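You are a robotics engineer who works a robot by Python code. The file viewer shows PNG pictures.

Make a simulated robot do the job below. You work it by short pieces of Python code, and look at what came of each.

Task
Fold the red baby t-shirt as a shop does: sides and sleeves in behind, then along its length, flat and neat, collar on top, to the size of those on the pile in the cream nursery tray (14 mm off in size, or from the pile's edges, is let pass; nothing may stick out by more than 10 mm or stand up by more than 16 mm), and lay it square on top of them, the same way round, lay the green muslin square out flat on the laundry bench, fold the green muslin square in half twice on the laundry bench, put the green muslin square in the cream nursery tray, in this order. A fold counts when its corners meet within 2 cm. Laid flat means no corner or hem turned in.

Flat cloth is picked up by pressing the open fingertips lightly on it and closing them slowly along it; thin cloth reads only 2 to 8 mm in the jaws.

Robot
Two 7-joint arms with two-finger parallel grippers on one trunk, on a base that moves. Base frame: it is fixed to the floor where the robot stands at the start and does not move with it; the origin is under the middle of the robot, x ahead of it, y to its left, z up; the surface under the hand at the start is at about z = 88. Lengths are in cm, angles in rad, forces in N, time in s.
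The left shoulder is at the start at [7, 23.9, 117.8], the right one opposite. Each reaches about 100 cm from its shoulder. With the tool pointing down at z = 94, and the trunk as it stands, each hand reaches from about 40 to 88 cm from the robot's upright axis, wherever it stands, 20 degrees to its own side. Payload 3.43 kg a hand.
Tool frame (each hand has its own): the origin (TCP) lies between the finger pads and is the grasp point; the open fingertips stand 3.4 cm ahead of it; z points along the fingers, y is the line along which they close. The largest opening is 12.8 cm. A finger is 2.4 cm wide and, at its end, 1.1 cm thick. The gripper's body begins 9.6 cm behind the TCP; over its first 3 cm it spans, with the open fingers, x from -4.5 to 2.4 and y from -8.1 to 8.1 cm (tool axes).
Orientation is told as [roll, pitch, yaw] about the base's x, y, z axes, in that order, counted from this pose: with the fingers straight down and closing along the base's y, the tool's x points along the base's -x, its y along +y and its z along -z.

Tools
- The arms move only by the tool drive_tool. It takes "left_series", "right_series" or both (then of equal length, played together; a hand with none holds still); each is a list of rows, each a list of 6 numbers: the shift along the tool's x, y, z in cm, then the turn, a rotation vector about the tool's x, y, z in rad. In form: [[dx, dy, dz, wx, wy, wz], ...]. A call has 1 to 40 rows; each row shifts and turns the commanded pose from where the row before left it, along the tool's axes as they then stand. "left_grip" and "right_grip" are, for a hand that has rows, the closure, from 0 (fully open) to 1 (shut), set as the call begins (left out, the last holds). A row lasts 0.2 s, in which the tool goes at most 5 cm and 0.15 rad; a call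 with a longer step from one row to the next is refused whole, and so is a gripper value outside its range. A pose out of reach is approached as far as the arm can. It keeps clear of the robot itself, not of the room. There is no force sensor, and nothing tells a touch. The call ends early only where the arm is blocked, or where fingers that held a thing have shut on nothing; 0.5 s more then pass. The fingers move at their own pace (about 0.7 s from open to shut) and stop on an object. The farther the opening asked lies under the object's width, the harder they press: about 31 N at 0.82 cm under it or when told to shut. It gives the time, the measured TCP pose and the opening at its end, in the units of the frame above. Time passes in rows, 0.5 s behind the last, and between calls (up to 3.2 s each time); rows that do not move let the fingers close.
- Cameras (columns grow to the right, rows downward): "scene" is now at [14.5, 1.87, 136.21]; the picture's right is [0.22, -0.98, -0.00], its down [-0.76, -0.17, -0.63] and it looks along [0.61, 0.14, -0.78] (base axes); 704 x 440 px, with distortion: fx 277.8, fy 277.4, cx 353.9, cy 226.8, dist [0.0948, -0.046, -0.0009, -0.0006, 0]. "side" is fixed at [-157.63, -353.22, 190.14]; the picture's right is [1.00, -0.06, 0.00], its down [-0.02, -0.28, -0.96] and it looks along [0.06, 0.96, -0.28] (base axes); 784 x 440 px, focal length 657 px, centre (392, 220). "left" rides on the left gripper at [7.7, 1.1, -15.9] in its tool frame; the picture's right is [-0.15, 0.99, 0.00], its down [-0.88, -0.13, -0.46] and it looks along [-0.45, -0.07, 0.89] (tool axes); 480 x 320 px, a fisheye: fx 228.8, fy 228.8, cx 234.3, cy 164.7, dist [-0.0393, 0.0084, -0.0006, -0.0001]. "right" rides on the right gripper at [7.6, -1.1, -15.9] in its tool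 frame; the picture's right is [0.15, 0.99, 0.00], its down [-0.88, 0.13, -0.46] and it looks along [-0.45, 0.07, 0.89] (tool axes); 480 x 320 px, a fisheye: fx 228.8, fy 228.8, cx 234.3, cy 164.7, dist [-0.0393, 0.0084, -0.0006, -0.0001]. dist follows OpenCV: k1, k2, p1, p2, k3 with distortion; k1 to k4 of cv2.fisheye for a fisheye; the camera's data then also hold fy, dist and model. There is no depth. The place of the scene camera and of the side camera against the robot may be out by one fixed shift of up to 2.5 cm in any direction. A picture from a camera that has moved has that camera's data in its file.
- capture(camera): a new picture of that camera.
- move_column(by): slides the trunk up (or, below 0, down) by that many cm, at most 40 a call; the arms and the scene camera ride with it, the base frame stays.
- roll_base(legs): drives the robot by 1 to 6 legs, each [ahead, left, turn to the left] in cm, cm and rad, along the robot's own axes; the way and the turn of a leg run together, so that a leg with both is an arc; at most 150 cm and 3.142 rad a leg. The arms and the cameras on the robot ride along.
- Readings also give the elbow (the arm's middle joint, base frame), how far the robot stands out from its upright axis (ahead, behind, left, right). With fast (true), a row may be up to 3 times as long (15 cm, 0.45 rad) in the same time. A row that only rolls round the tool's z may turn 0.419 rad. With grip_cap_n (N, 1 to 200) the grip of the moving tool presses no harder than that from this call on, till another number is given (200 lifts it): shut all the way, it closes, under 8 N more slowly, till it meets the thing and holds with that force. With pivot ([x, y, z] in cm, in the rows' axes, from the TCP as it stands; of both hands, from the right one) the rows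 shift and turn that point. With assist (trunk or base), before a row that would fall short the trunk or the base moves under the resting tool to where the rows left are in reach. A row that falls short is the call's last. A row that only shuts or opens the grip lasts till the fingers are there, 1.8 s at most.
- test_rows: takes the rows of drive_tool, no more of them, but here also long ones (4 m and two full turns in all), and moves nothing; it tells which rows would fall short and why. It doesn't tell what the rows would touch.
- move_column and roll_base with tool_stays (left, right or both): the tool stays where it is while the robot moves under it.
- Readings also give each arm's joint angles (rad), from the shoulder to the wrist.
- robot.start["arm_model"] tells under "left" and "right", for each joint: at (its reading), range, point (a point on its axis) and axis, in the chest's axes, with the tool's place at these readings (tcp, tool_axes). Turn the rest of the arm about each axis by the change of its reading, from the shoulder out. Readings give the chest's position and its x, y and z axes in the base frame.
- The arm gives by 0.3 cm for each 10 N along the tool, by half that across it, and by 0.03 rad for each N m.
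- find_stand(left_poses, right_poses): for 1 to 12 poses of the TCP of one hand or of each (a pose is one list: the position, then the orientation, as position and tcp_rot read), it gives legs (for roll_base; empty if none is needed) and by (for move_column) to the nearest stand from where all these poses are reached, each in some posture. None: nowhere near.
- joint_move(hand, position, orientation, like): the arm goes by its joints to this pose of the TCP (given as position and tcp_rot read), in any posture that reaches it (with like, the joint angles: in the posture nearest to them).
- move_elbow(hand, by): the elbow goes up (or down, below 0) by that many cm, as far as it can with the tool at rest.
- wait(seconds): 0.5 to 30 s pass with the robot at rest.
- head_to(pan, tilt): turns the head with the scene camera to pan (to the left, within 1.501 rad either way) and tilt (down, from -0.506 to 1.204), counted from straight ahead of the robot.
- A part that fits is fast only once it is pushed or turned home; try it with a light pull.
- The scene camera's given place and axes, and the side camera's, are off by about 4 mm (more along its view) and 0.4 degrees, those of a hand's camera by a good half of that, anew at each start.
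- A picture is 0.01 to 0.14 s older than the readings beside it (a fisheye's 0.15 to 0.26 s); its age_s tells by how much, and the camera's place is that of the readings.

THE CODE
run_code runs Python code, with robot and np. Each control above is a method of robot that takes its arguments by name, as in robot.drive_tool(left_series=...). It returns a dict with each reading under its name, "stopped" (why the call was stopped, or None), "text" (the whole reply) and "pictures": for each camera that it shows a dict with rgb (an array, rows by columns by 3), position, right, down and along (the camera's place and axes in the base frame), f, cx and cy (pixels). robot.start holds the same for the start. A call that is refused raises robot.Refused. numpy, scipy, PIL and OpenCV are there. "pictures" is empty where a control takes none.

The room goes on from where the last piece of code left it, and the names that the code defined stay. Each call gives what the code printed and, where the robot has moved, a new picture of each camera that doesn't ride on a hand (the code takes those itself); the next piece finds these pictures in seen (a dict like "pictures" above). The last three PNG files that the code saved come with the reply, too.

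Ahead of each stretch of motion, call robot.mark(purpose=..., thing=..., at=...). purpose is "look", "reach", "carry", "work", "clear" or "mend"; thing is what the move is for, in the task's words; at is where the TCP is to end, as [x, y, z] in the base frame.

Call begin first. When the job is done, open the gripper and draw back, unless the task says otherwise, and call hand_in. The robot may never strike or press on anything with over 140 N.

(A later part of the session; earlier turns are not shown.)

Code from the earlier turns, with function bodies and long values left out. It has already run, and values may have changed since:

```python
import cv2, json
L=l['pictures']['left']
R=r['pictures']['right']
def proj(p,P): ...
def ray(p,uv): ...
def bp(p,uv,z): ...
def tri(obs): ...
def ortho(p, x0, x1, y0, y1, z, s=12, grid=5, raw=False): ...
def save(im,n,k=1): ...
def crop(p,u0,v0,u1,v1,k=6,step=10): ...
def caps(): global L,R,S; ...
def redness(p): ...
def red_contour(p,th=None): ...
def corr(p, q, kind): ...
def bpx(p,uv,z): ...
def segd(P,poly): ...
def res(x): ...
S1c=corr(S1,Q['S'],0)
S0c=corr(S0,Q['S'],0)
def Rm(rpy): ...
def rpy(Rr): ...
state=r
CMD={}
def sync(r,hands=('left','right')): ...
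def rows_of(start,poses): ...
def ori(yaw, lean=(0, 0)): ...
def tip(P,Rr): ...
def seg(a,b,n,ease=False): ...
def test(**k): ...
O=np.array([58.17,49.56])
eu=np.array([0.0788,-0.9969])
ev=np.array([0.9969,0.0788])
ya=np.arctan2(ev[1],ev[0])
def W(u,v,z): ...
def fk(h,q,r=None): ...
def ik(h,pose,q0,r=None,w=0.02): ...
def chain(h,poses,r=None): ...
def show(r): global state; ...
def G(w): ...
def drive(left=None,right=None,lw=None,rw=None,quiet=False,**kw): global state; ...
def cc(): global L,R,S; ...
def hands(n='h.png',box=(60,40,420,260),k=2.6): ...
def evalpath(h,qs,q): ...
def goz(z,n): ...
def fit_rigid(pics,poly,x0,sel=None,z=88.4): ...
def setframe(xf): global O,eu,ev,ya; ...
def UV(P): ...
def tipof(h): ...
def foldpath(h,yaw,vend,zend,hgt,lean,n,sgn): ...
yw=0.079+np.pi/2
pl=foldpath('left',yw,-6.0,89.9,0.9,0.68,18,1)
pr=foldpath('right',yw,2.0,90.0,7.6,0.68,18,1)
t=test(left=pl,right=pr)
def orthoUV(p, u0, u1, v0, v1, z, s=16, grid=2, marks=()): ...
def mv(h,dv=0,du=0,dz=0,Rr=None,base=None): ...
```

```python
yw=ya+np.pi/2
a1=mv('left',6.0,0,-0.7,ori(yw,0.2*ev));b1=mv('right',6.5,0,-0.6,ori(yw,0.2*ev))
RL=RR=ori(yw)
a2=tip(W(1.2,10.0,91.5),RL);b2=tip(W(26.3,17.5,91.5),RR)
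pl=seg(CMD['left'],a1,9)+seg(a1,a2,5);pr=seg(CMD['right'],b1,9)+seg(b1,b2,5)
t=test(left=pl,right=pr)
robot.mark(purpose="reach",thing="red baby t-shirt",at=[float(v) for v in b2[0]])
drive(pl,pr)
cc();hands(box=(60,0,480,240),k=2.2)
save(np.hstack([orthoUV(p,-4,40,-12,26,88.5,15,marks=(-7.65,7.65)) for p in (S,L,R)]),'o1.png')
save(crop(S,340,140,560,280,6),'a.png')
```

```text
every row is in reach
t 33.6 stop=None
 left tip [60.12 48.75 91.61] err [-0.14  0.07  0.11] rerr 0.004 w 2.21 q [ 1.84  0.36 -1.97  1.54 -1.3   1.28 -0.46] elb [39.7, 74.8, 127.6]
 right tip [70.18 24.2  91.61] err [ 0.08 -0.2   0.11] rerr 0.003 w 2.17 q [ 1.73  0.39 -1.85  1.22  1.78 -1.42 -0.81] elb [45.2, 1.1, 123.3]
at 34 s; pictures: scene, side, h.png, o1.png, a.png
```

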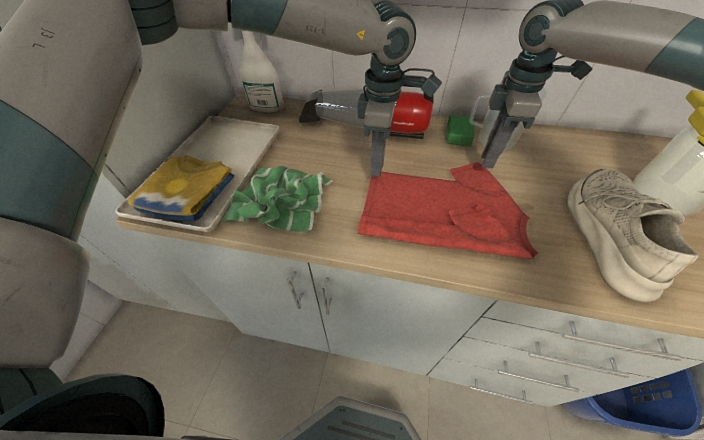

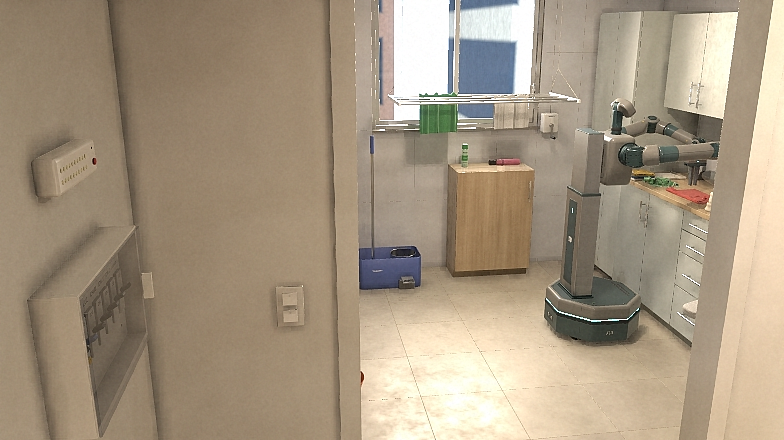

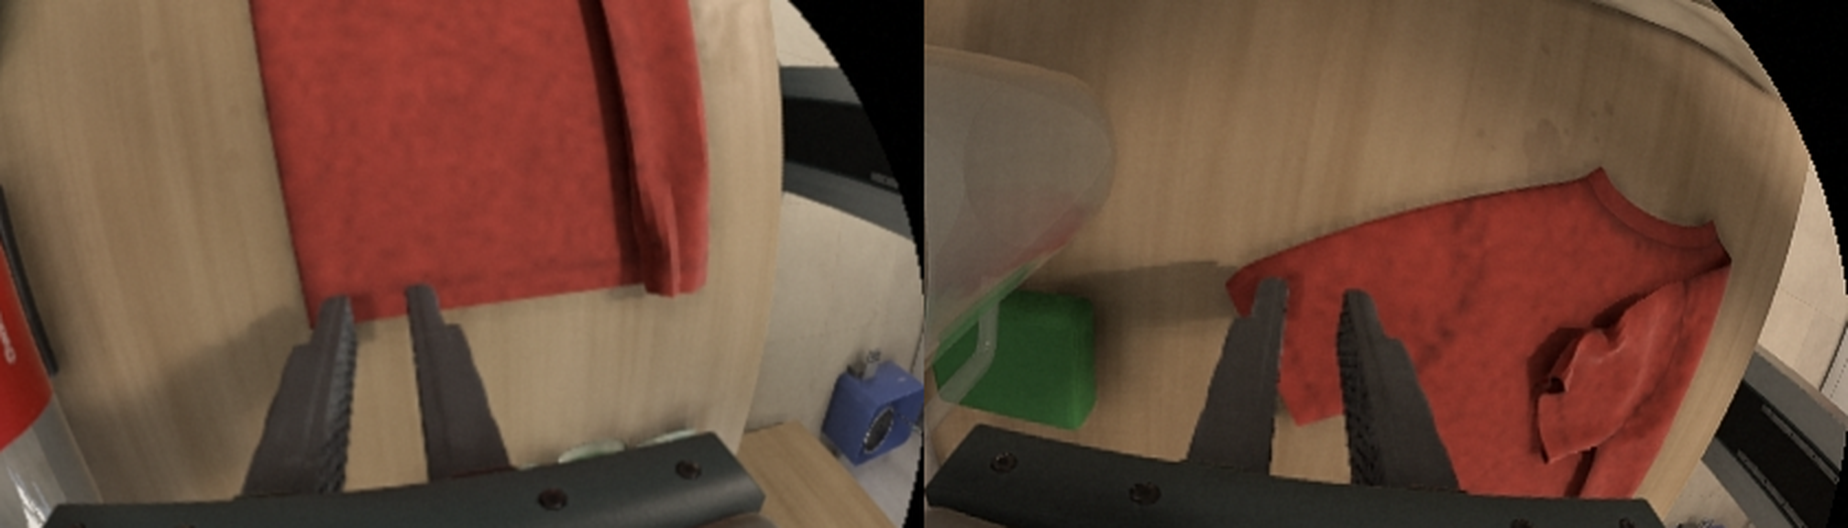

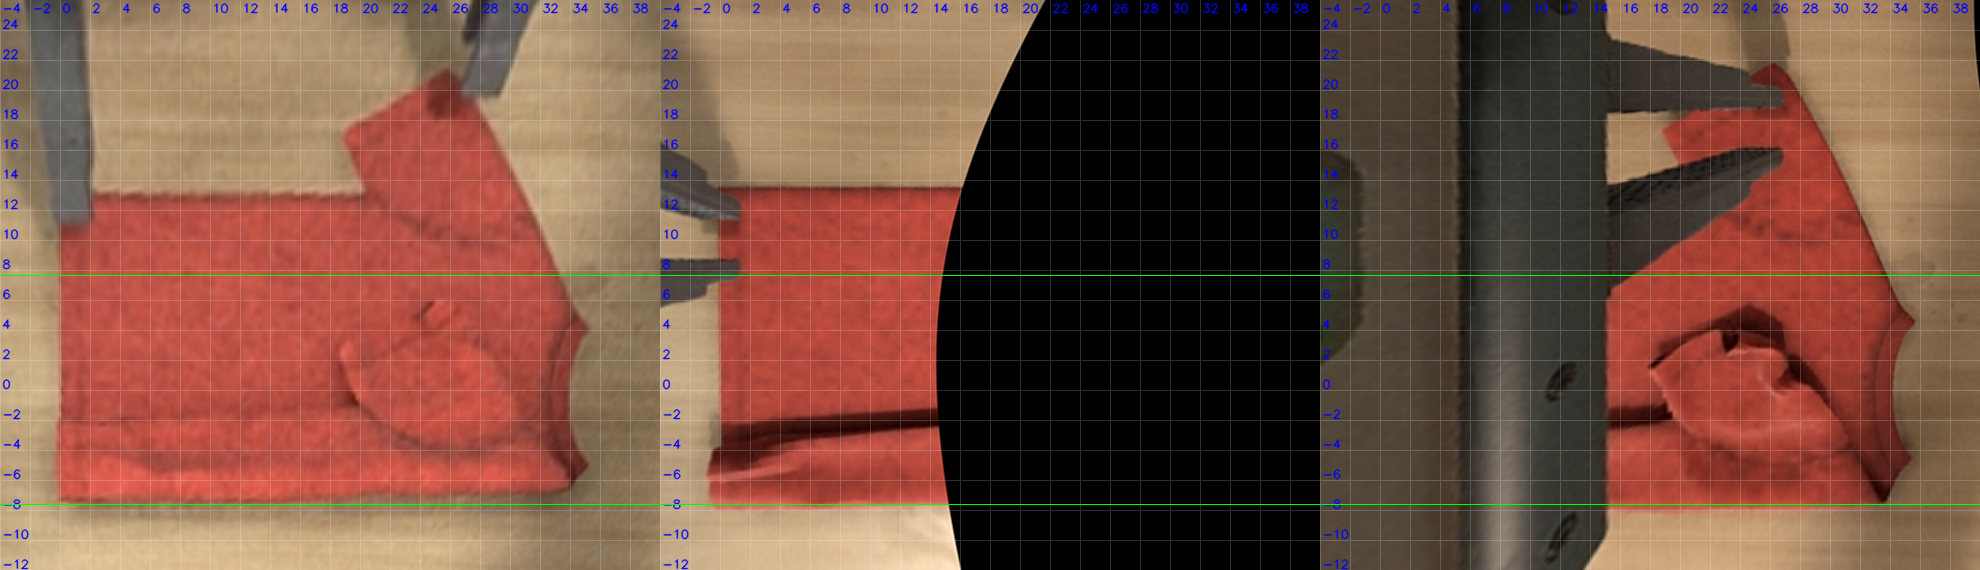

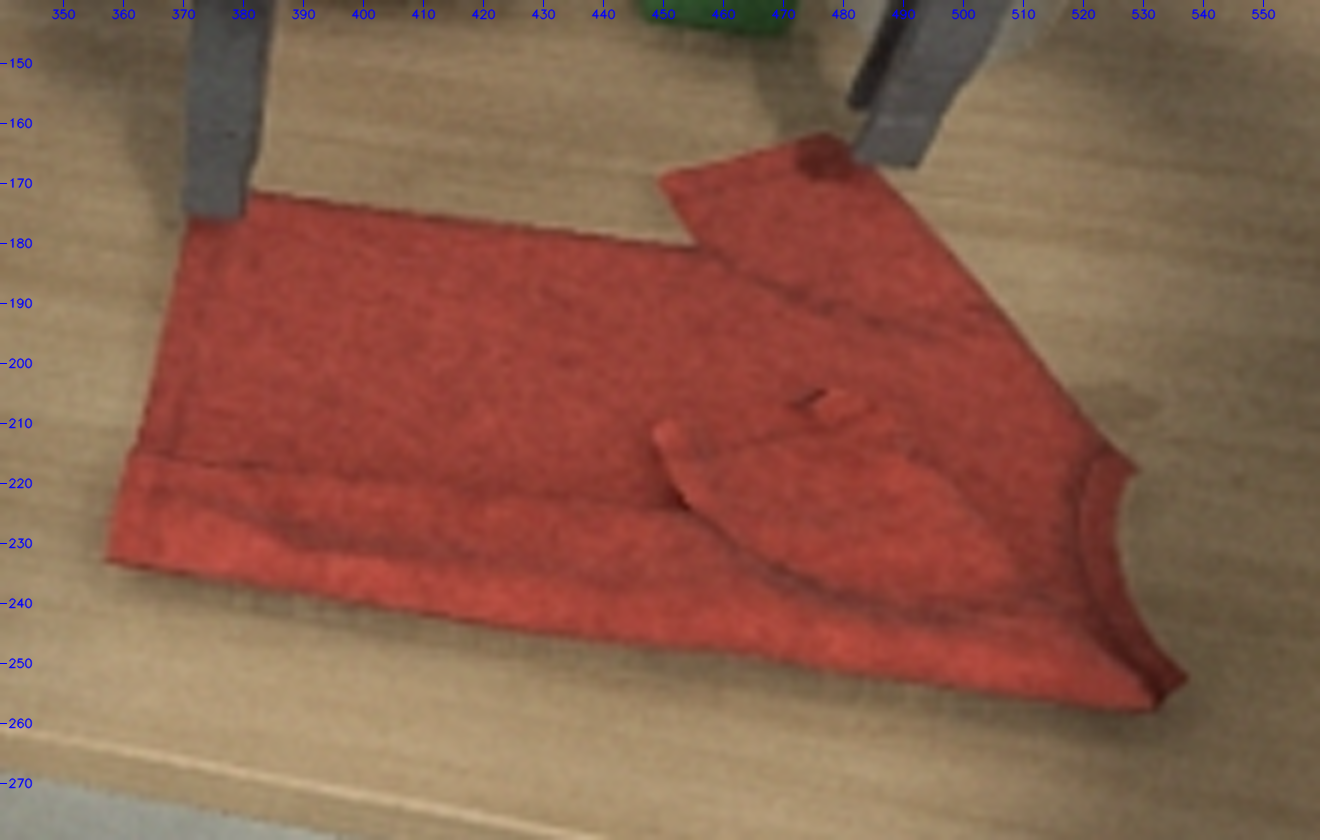

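```python
save(np.hstack([crop(L,290,40,400,160,8),crop(R,310,90,440,210,8)]),'a.png')
print('sleeve tip',tri([(S,(477,204.5)),(R,(349,176))]))
print('cuff',tri([(S,(450,210)),(R,(343,210))]))
print('hem corner',tri([(S,(361,215.5)),(L,(354.5,133.5))]))
```

```text
sleeve tip (array([56.54, 25.31, 90.28]), [array([-0.1, -0. ]), array([ 0.1, -0.1])])
cuff (array([54.1 , 30.52, 89.47]), [array([-0.1, -0.1]), array([ 0.2, -0.2])])
hem corner (array([46.8 , 48.65, 89.7 ]), [array([-0.2, -0.1]), array([ 0. , -0.5])])
at 34 s; pictures: a.png
```

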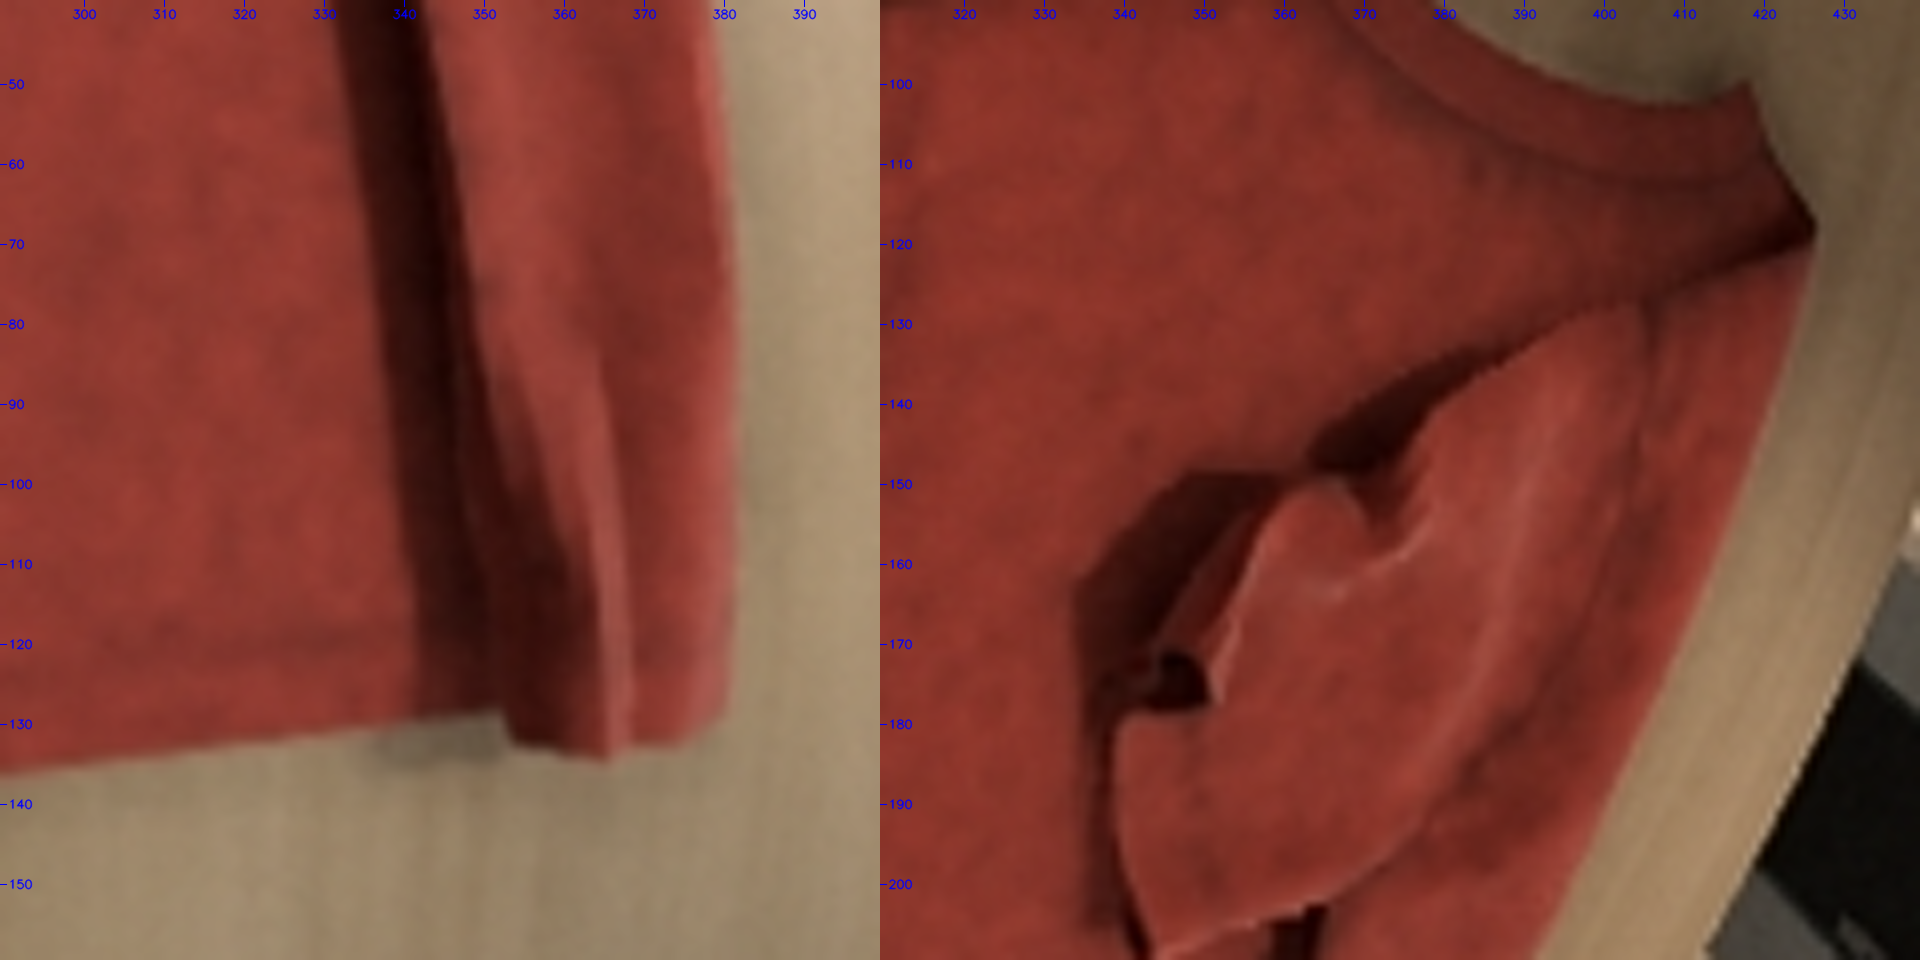

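```python
robot.mark(purpose="work",thing="red baby t-shirt",at=[float(v) for v in tip(W(25.4,4,88.7),RR)[0]])
def way(h,pts):
    o=[];a=CMD[h]
    for P,n in pts: o+=seg(a,P,n);a=P
    return o
pl=way('left',[(tip(W(1.3,-3.5,92),RL),5),(tip(W(1.3,-5.3,91),RL),2),(tip(W(1.3,-4.7,88.75),RL),3),(tip(W(1.3,-3.5,88.7),RL),3),(tip(W(1.3,-2.5,90.5),RL),2),(tip(W(1.3,10.0,91.5),RL),5)])
pr=way('right',[(tip(W(25.5,4,92.3),RR),5),(tip(W(25.5,2.4,91.2),RR),2),(tip(W(25.4,3.4,88.75),RR),3),(tip(W(25.3,5.2,88.7),RR),3),(tip(W(25.3,6.5,90.5),RR),2),(tip(W(26.3,17.5,91.5),RR),5)])
drive(pl,pr,0.6,0.6)
cc()
save(np.hstack([crop(L,290,40,400,160,8),crop(R,310,90,440,210,8)]),'a.png')
save(np.hstack([orthoUV(p,-4,40,-12,26,88.5,15,marks=(-7.65,7.65)) for p in (S,L,R)]),'o1.png')
```

```text
t 38.4 stop=None
 left tip [60.11 48.61 91.65] err [-0.18  0.03  0.15] rerr 0.005 w 0.54 q [ 1.84  0.36 -1.98  1.54 -1.3   1.28 -0.46] elb [39.7, 74.7, 127.7]
 right tip [70.11 24.14 91.57] err [ 0.02 -0.25  0.07] rerr 0.005 w 0.58 q [ 1.72  0.39 -1.83  1.22  1.77 -1.43 -0.81] elb [45.2, 1.1, 123.1]
at 38 s; pictures: scene, side, a.png, o1.png
```

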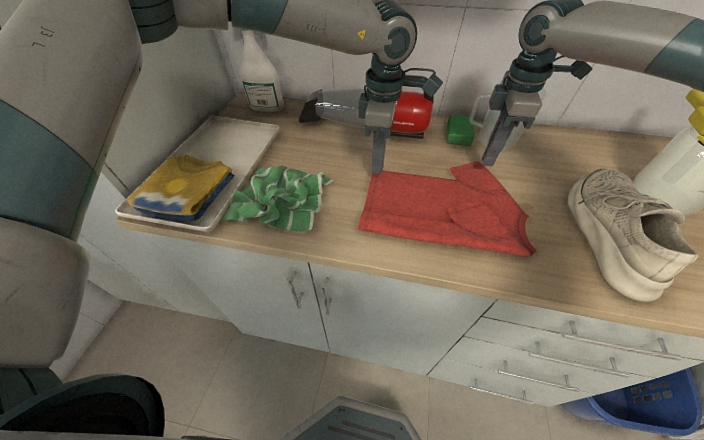

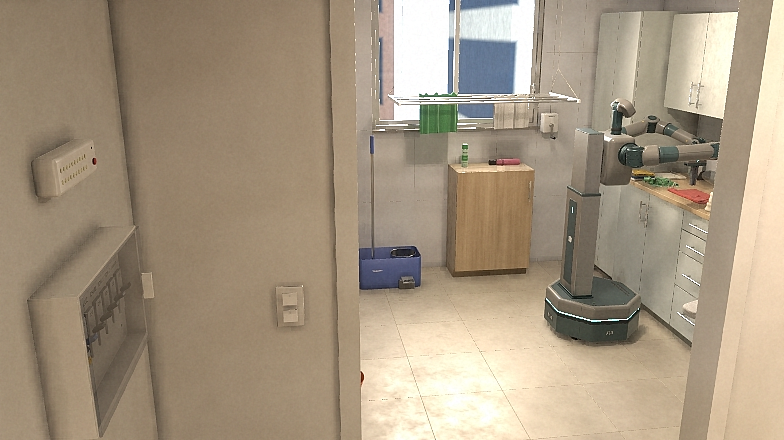

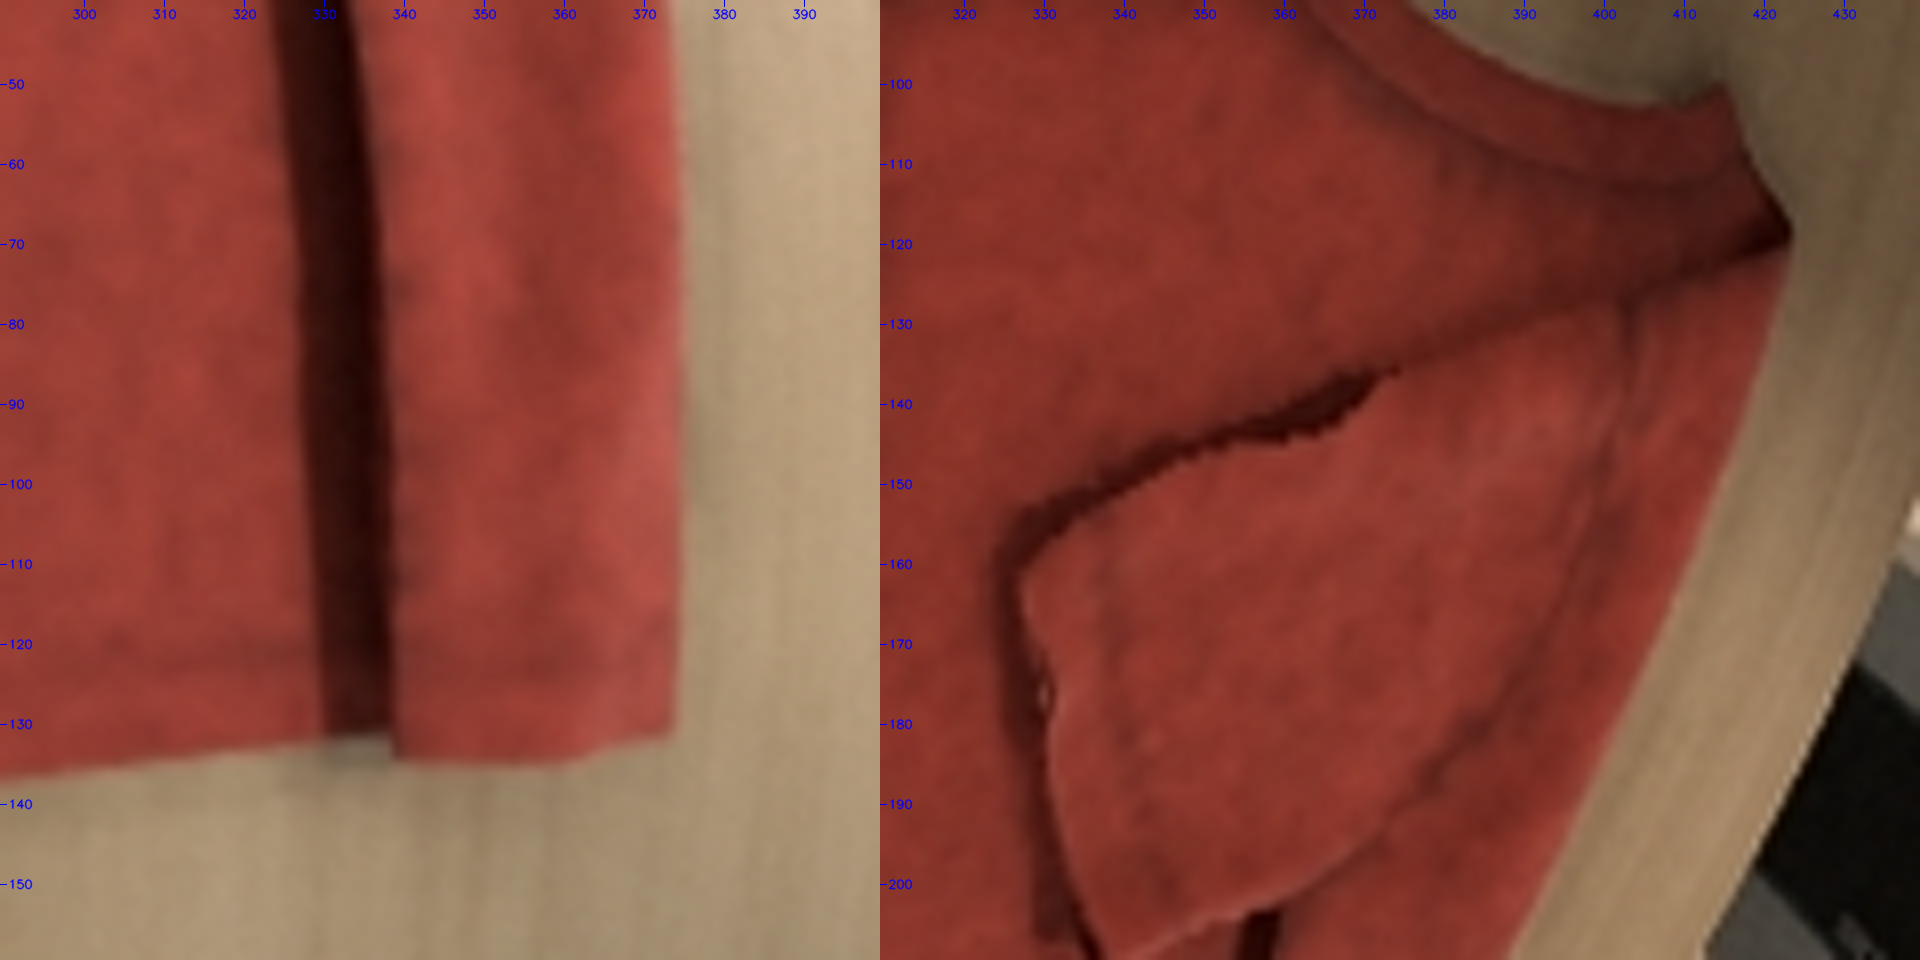

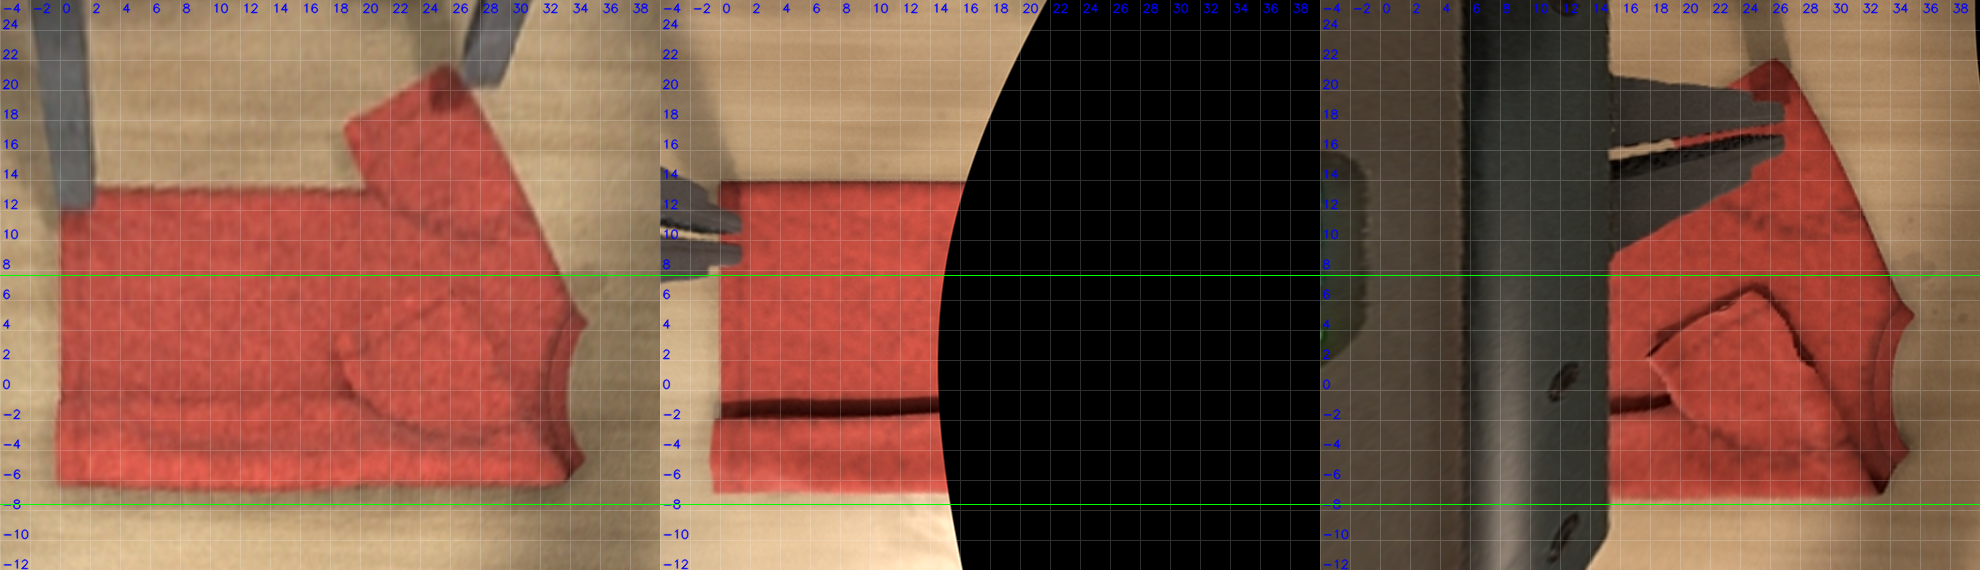

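```python
def tool_bp(p,h,uv,zt):
    P,Rr=np.array(state[h+'_position']),Rm(state[h+'_tcp_rot'])
    d=ray(p,uv)@Rr;c=(p['position']-P)@Rr;return np.round(c+d*((zt-c[2])/d[:,2])[:,None],2)
save(R['rgb'],'a.png',3)
print(tool_bp(R,'right',[(60,222),(84,194),(415,228),(428,252)],-9.6))
save(np.hstack([ortho(p,68,98,8,38,102.2,16,grid=2) for p in (S1c,S0c,R)]),'o1.png')
```

```text
[[-0.13 -9.1  -9.6 ]
 [ 2.15 -6.77 -9.6 ]
 [ 2.09  9.19 -9.6 ]
 [-0.19 13.01 -9.6 ]]
at 38 s; pictures: a.png, o1.png
```

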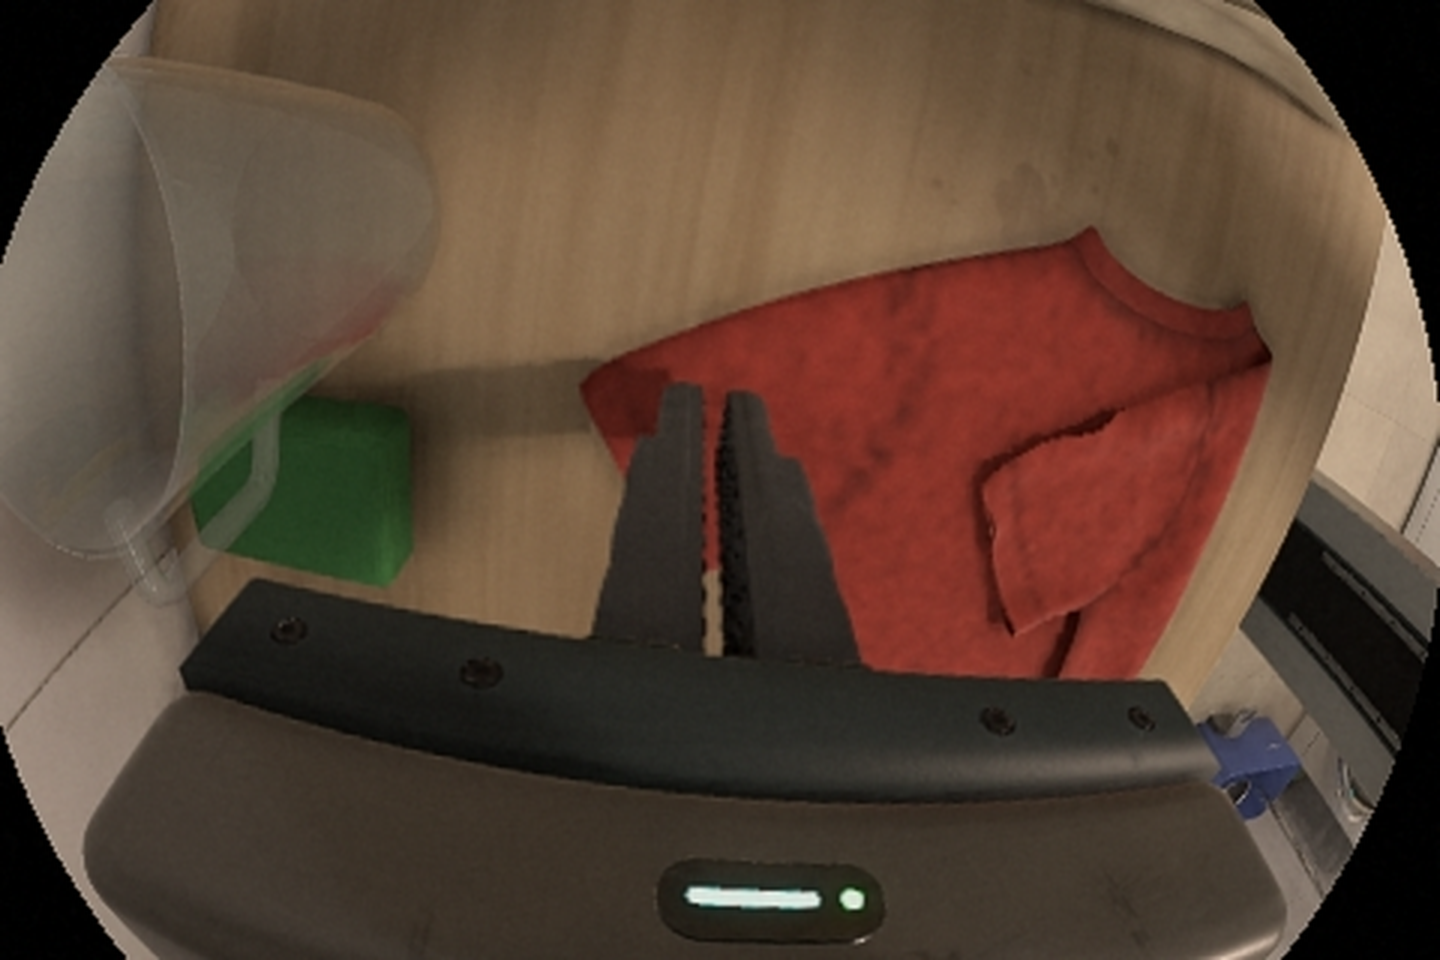

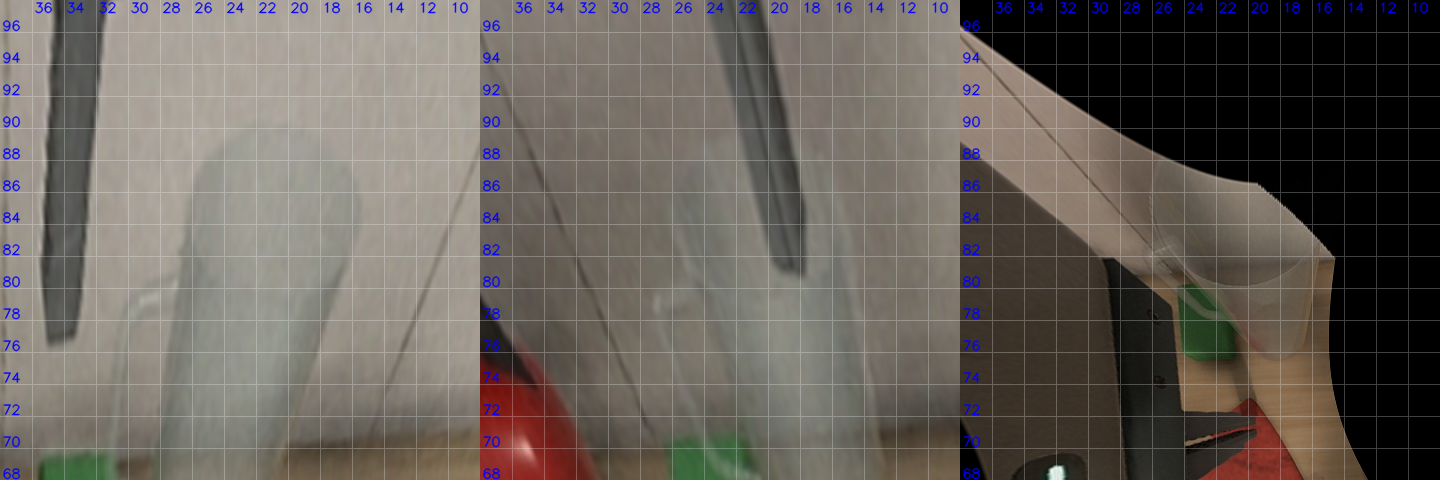

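```python
setframe([*(O+0.45*ev),ya])
a=tip(W(1.3,11.25,88.03),RL);b=tip(W(26.1,19.2,88.0),RR)
robot.mark(purpose="reach",thing="red baby t-shirt",at=[float(v) for v in b[0]])
drive(way('left',[(mv('left',dz=1.3,base=a),3),(a,3)]),way('right',[(mv('right',dz=1.3,base=b),3),(b,3)]),3.2,3.2)
cc();hands('a.png',box=(140,80,340,200),k=4.5)
robot.mark(purpose="work",thing="red baby t-shirt",at=[float(v) for v in b[0]])
drive([a]*8,[b]*8,0,0,grip_cap_n=7)
cc();hands(box=(140,80,340,200),k=4.5)
save(np.hstack([orthoUV(p,-4,40,-12,26,88.5,15,marks=(-7.65,7.65)) for p in (S,L,R)]),'o1.png')
```

```text
t 40.1 stop=None
 left tip [61.81 48.8  88.32] err [-0.17  0.06  0.29] rerr 0.005 w 3.23 q [ 1.78  0.34 -1.99  1.47 -1.33  1.25 -0.5 ] elb [40.6, 73.81, 125.3]
 right tip [72.33 24.58 88.28] err [ 0.12 -0.21  0.28] rerr 0.005 w 3.19 q [ 1.67  0.34 -1.86  1.08  1.77 -1.39 -0.88] elb [46.0, 3.5, 121.0]
t 43.6 stop=None
 left tip [61.86 48.77 88.32] err [-0.12  0.02  0.29] rerr 0.004 w 0.49 q [ 1.78  0.34 -1.99  1.46 -1.33  1.25 -0.5 ] elb [40.6, 73.7, 125.3]
 right tip [72.35 24.58 88.29] err [ 0.13 -0.22  0.29] rerr 0.004 w 0.42 q [ 1.67  0.34 -1.86  1.08  1.77 -1.39 -0.88] elb [46.0, 3.5, 121.0]
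at 44 s; pictures: scene, side, a.png, h.png, o1.png
```

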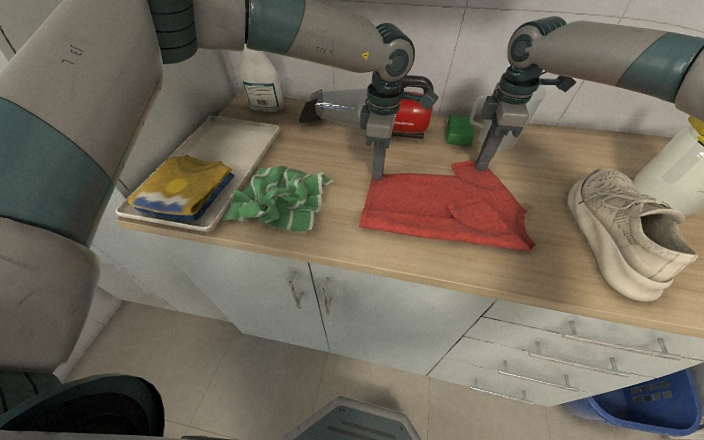

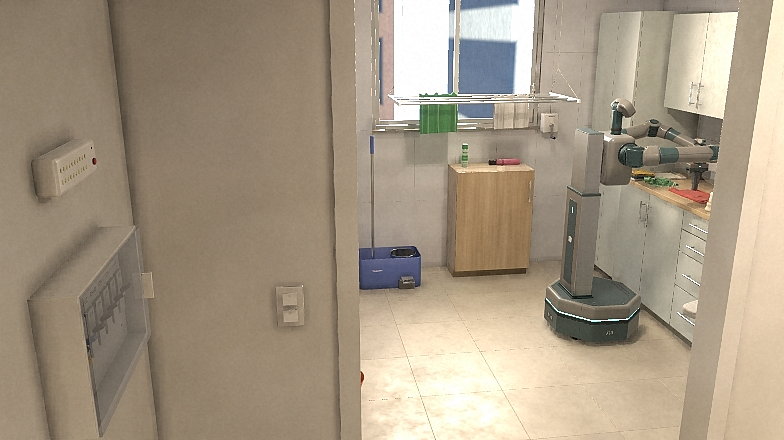

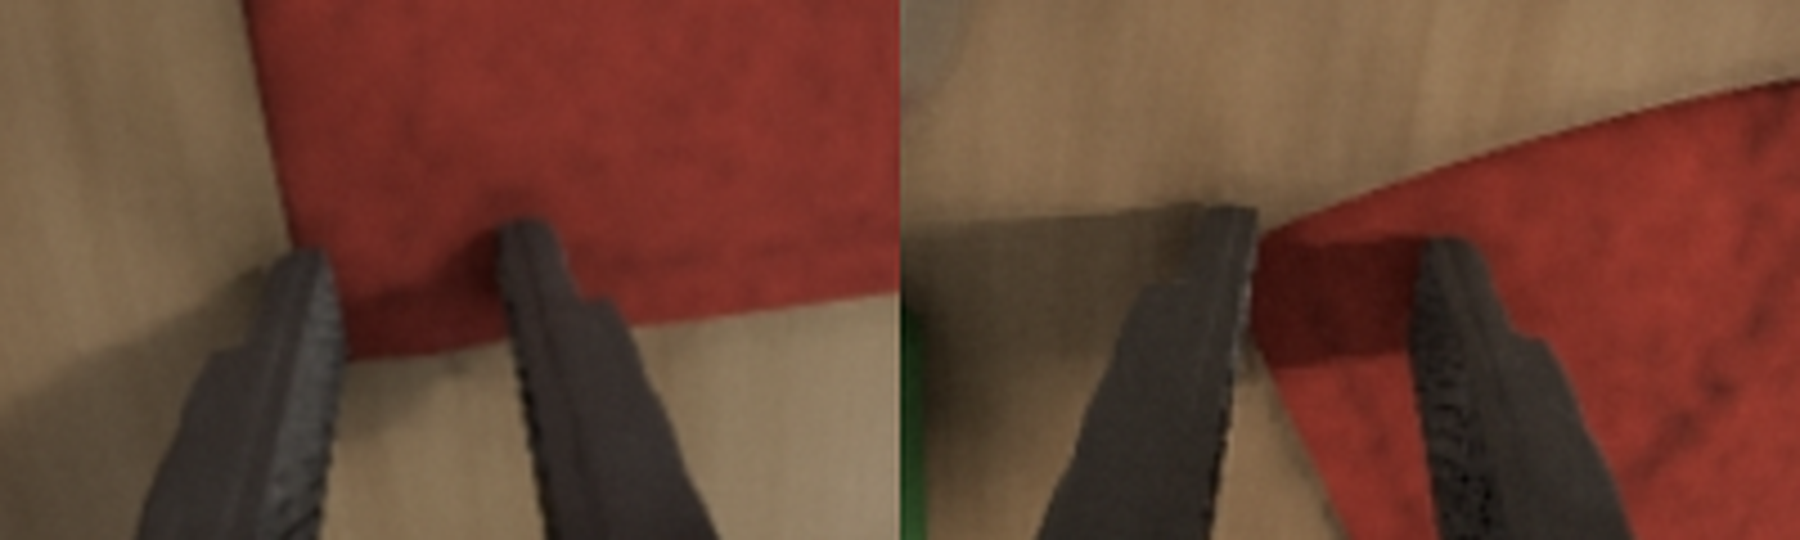

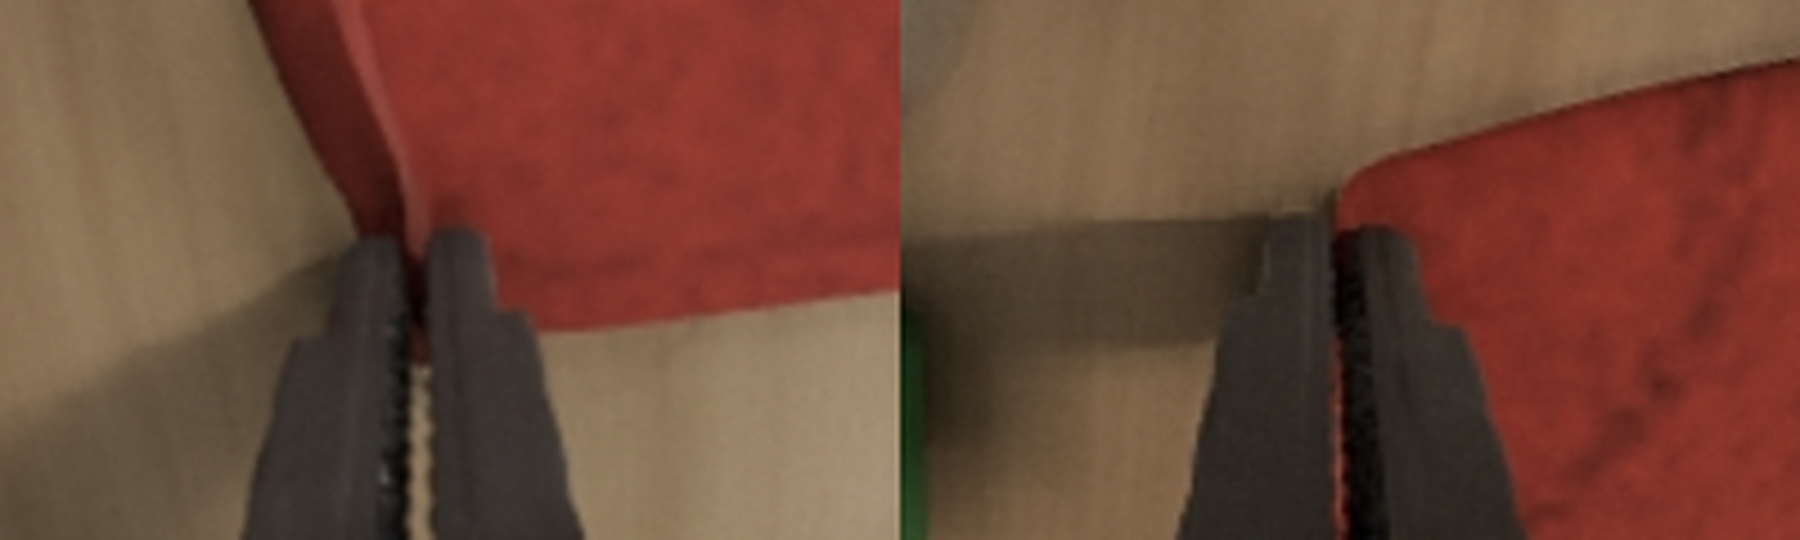

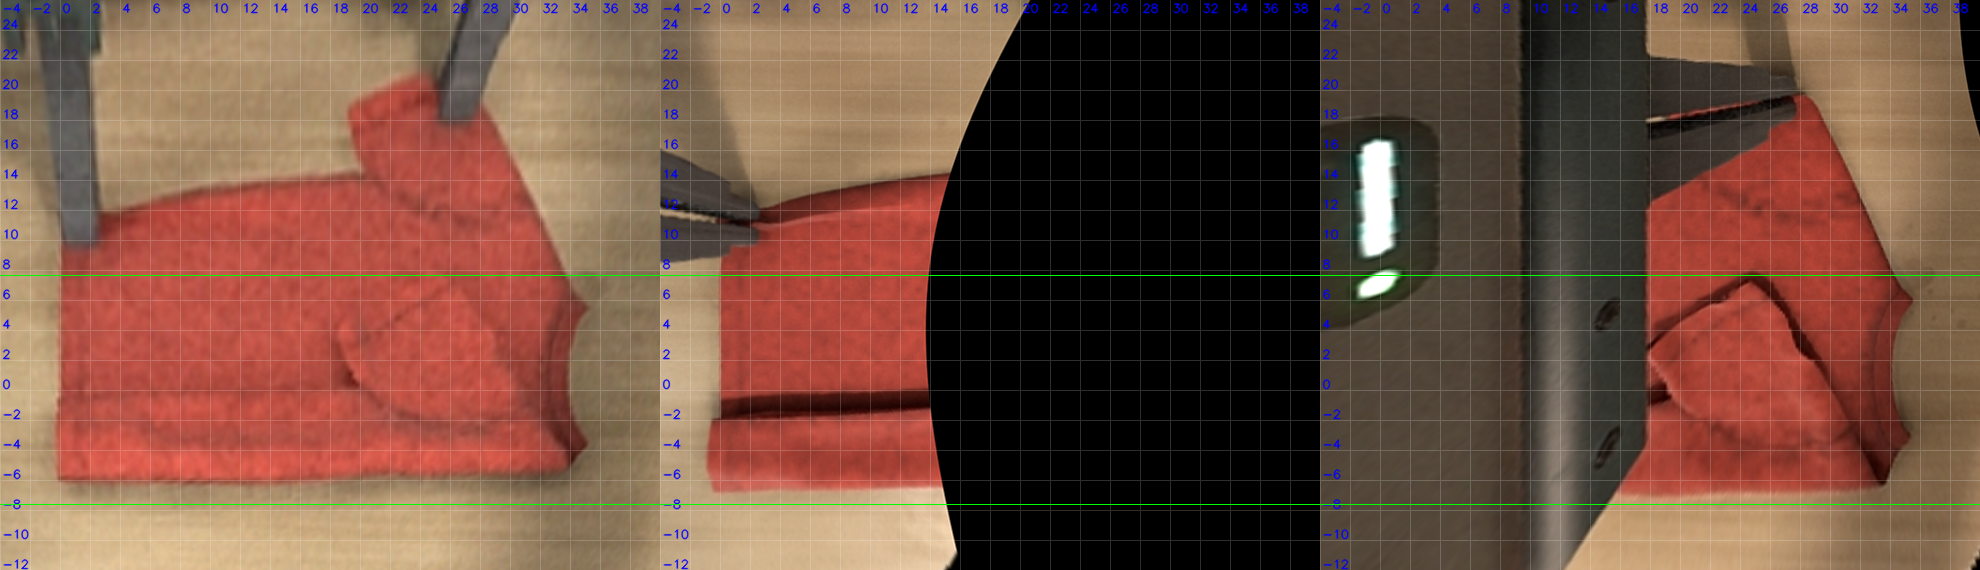

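```python
CMDl,CMDr=CMD['left'],CMD['right']
pl=foldpath('left',yw,6.6,89.9,1.5,0.68,18,-1);pr=foldpath('right',yw,1.4,90.3,7.4,0.68,18,-1)
t=test(left=pl,right=pr)
if 'every row' in t['text']:
    robot.mark(purpose="work",thing="red baby t-shirt",at=[float(v) for v in pr[-1][0]])
    drive(pl,pr,0,0,grip_cap_n=10)
    cc();hands()
    save(np.vstack([np.hstack([orthoUV(p,-4,40,-12,16,z,15,marks=(-6.2,9.0)) for p in (S,L,R)]) for z in (88.4,89.0)]),'o1.png')
```

```text
every row is in reach
t 47.7 stop=None
 left tip [57.26 48.35 90.01] err [-0.08  0.03  0.12] rerr 0.004 w 0.43 q [ 1.88  0.39 -2.15  2.19 -2.3   1.26  0.48] elb [39.0, 75.8, 128.6]
 right tip [54.54 22.94 90.34] err [ 0.06 -0.18  0.05] rerr 0.007 w 0.32 q [ 1.75  0.67 -2.01  2.39  0.74 -1.39  0.29] elb [40.5, -10.2, 122.8]
at 48 s; pictures: scene, side, h.png, o1.png
```

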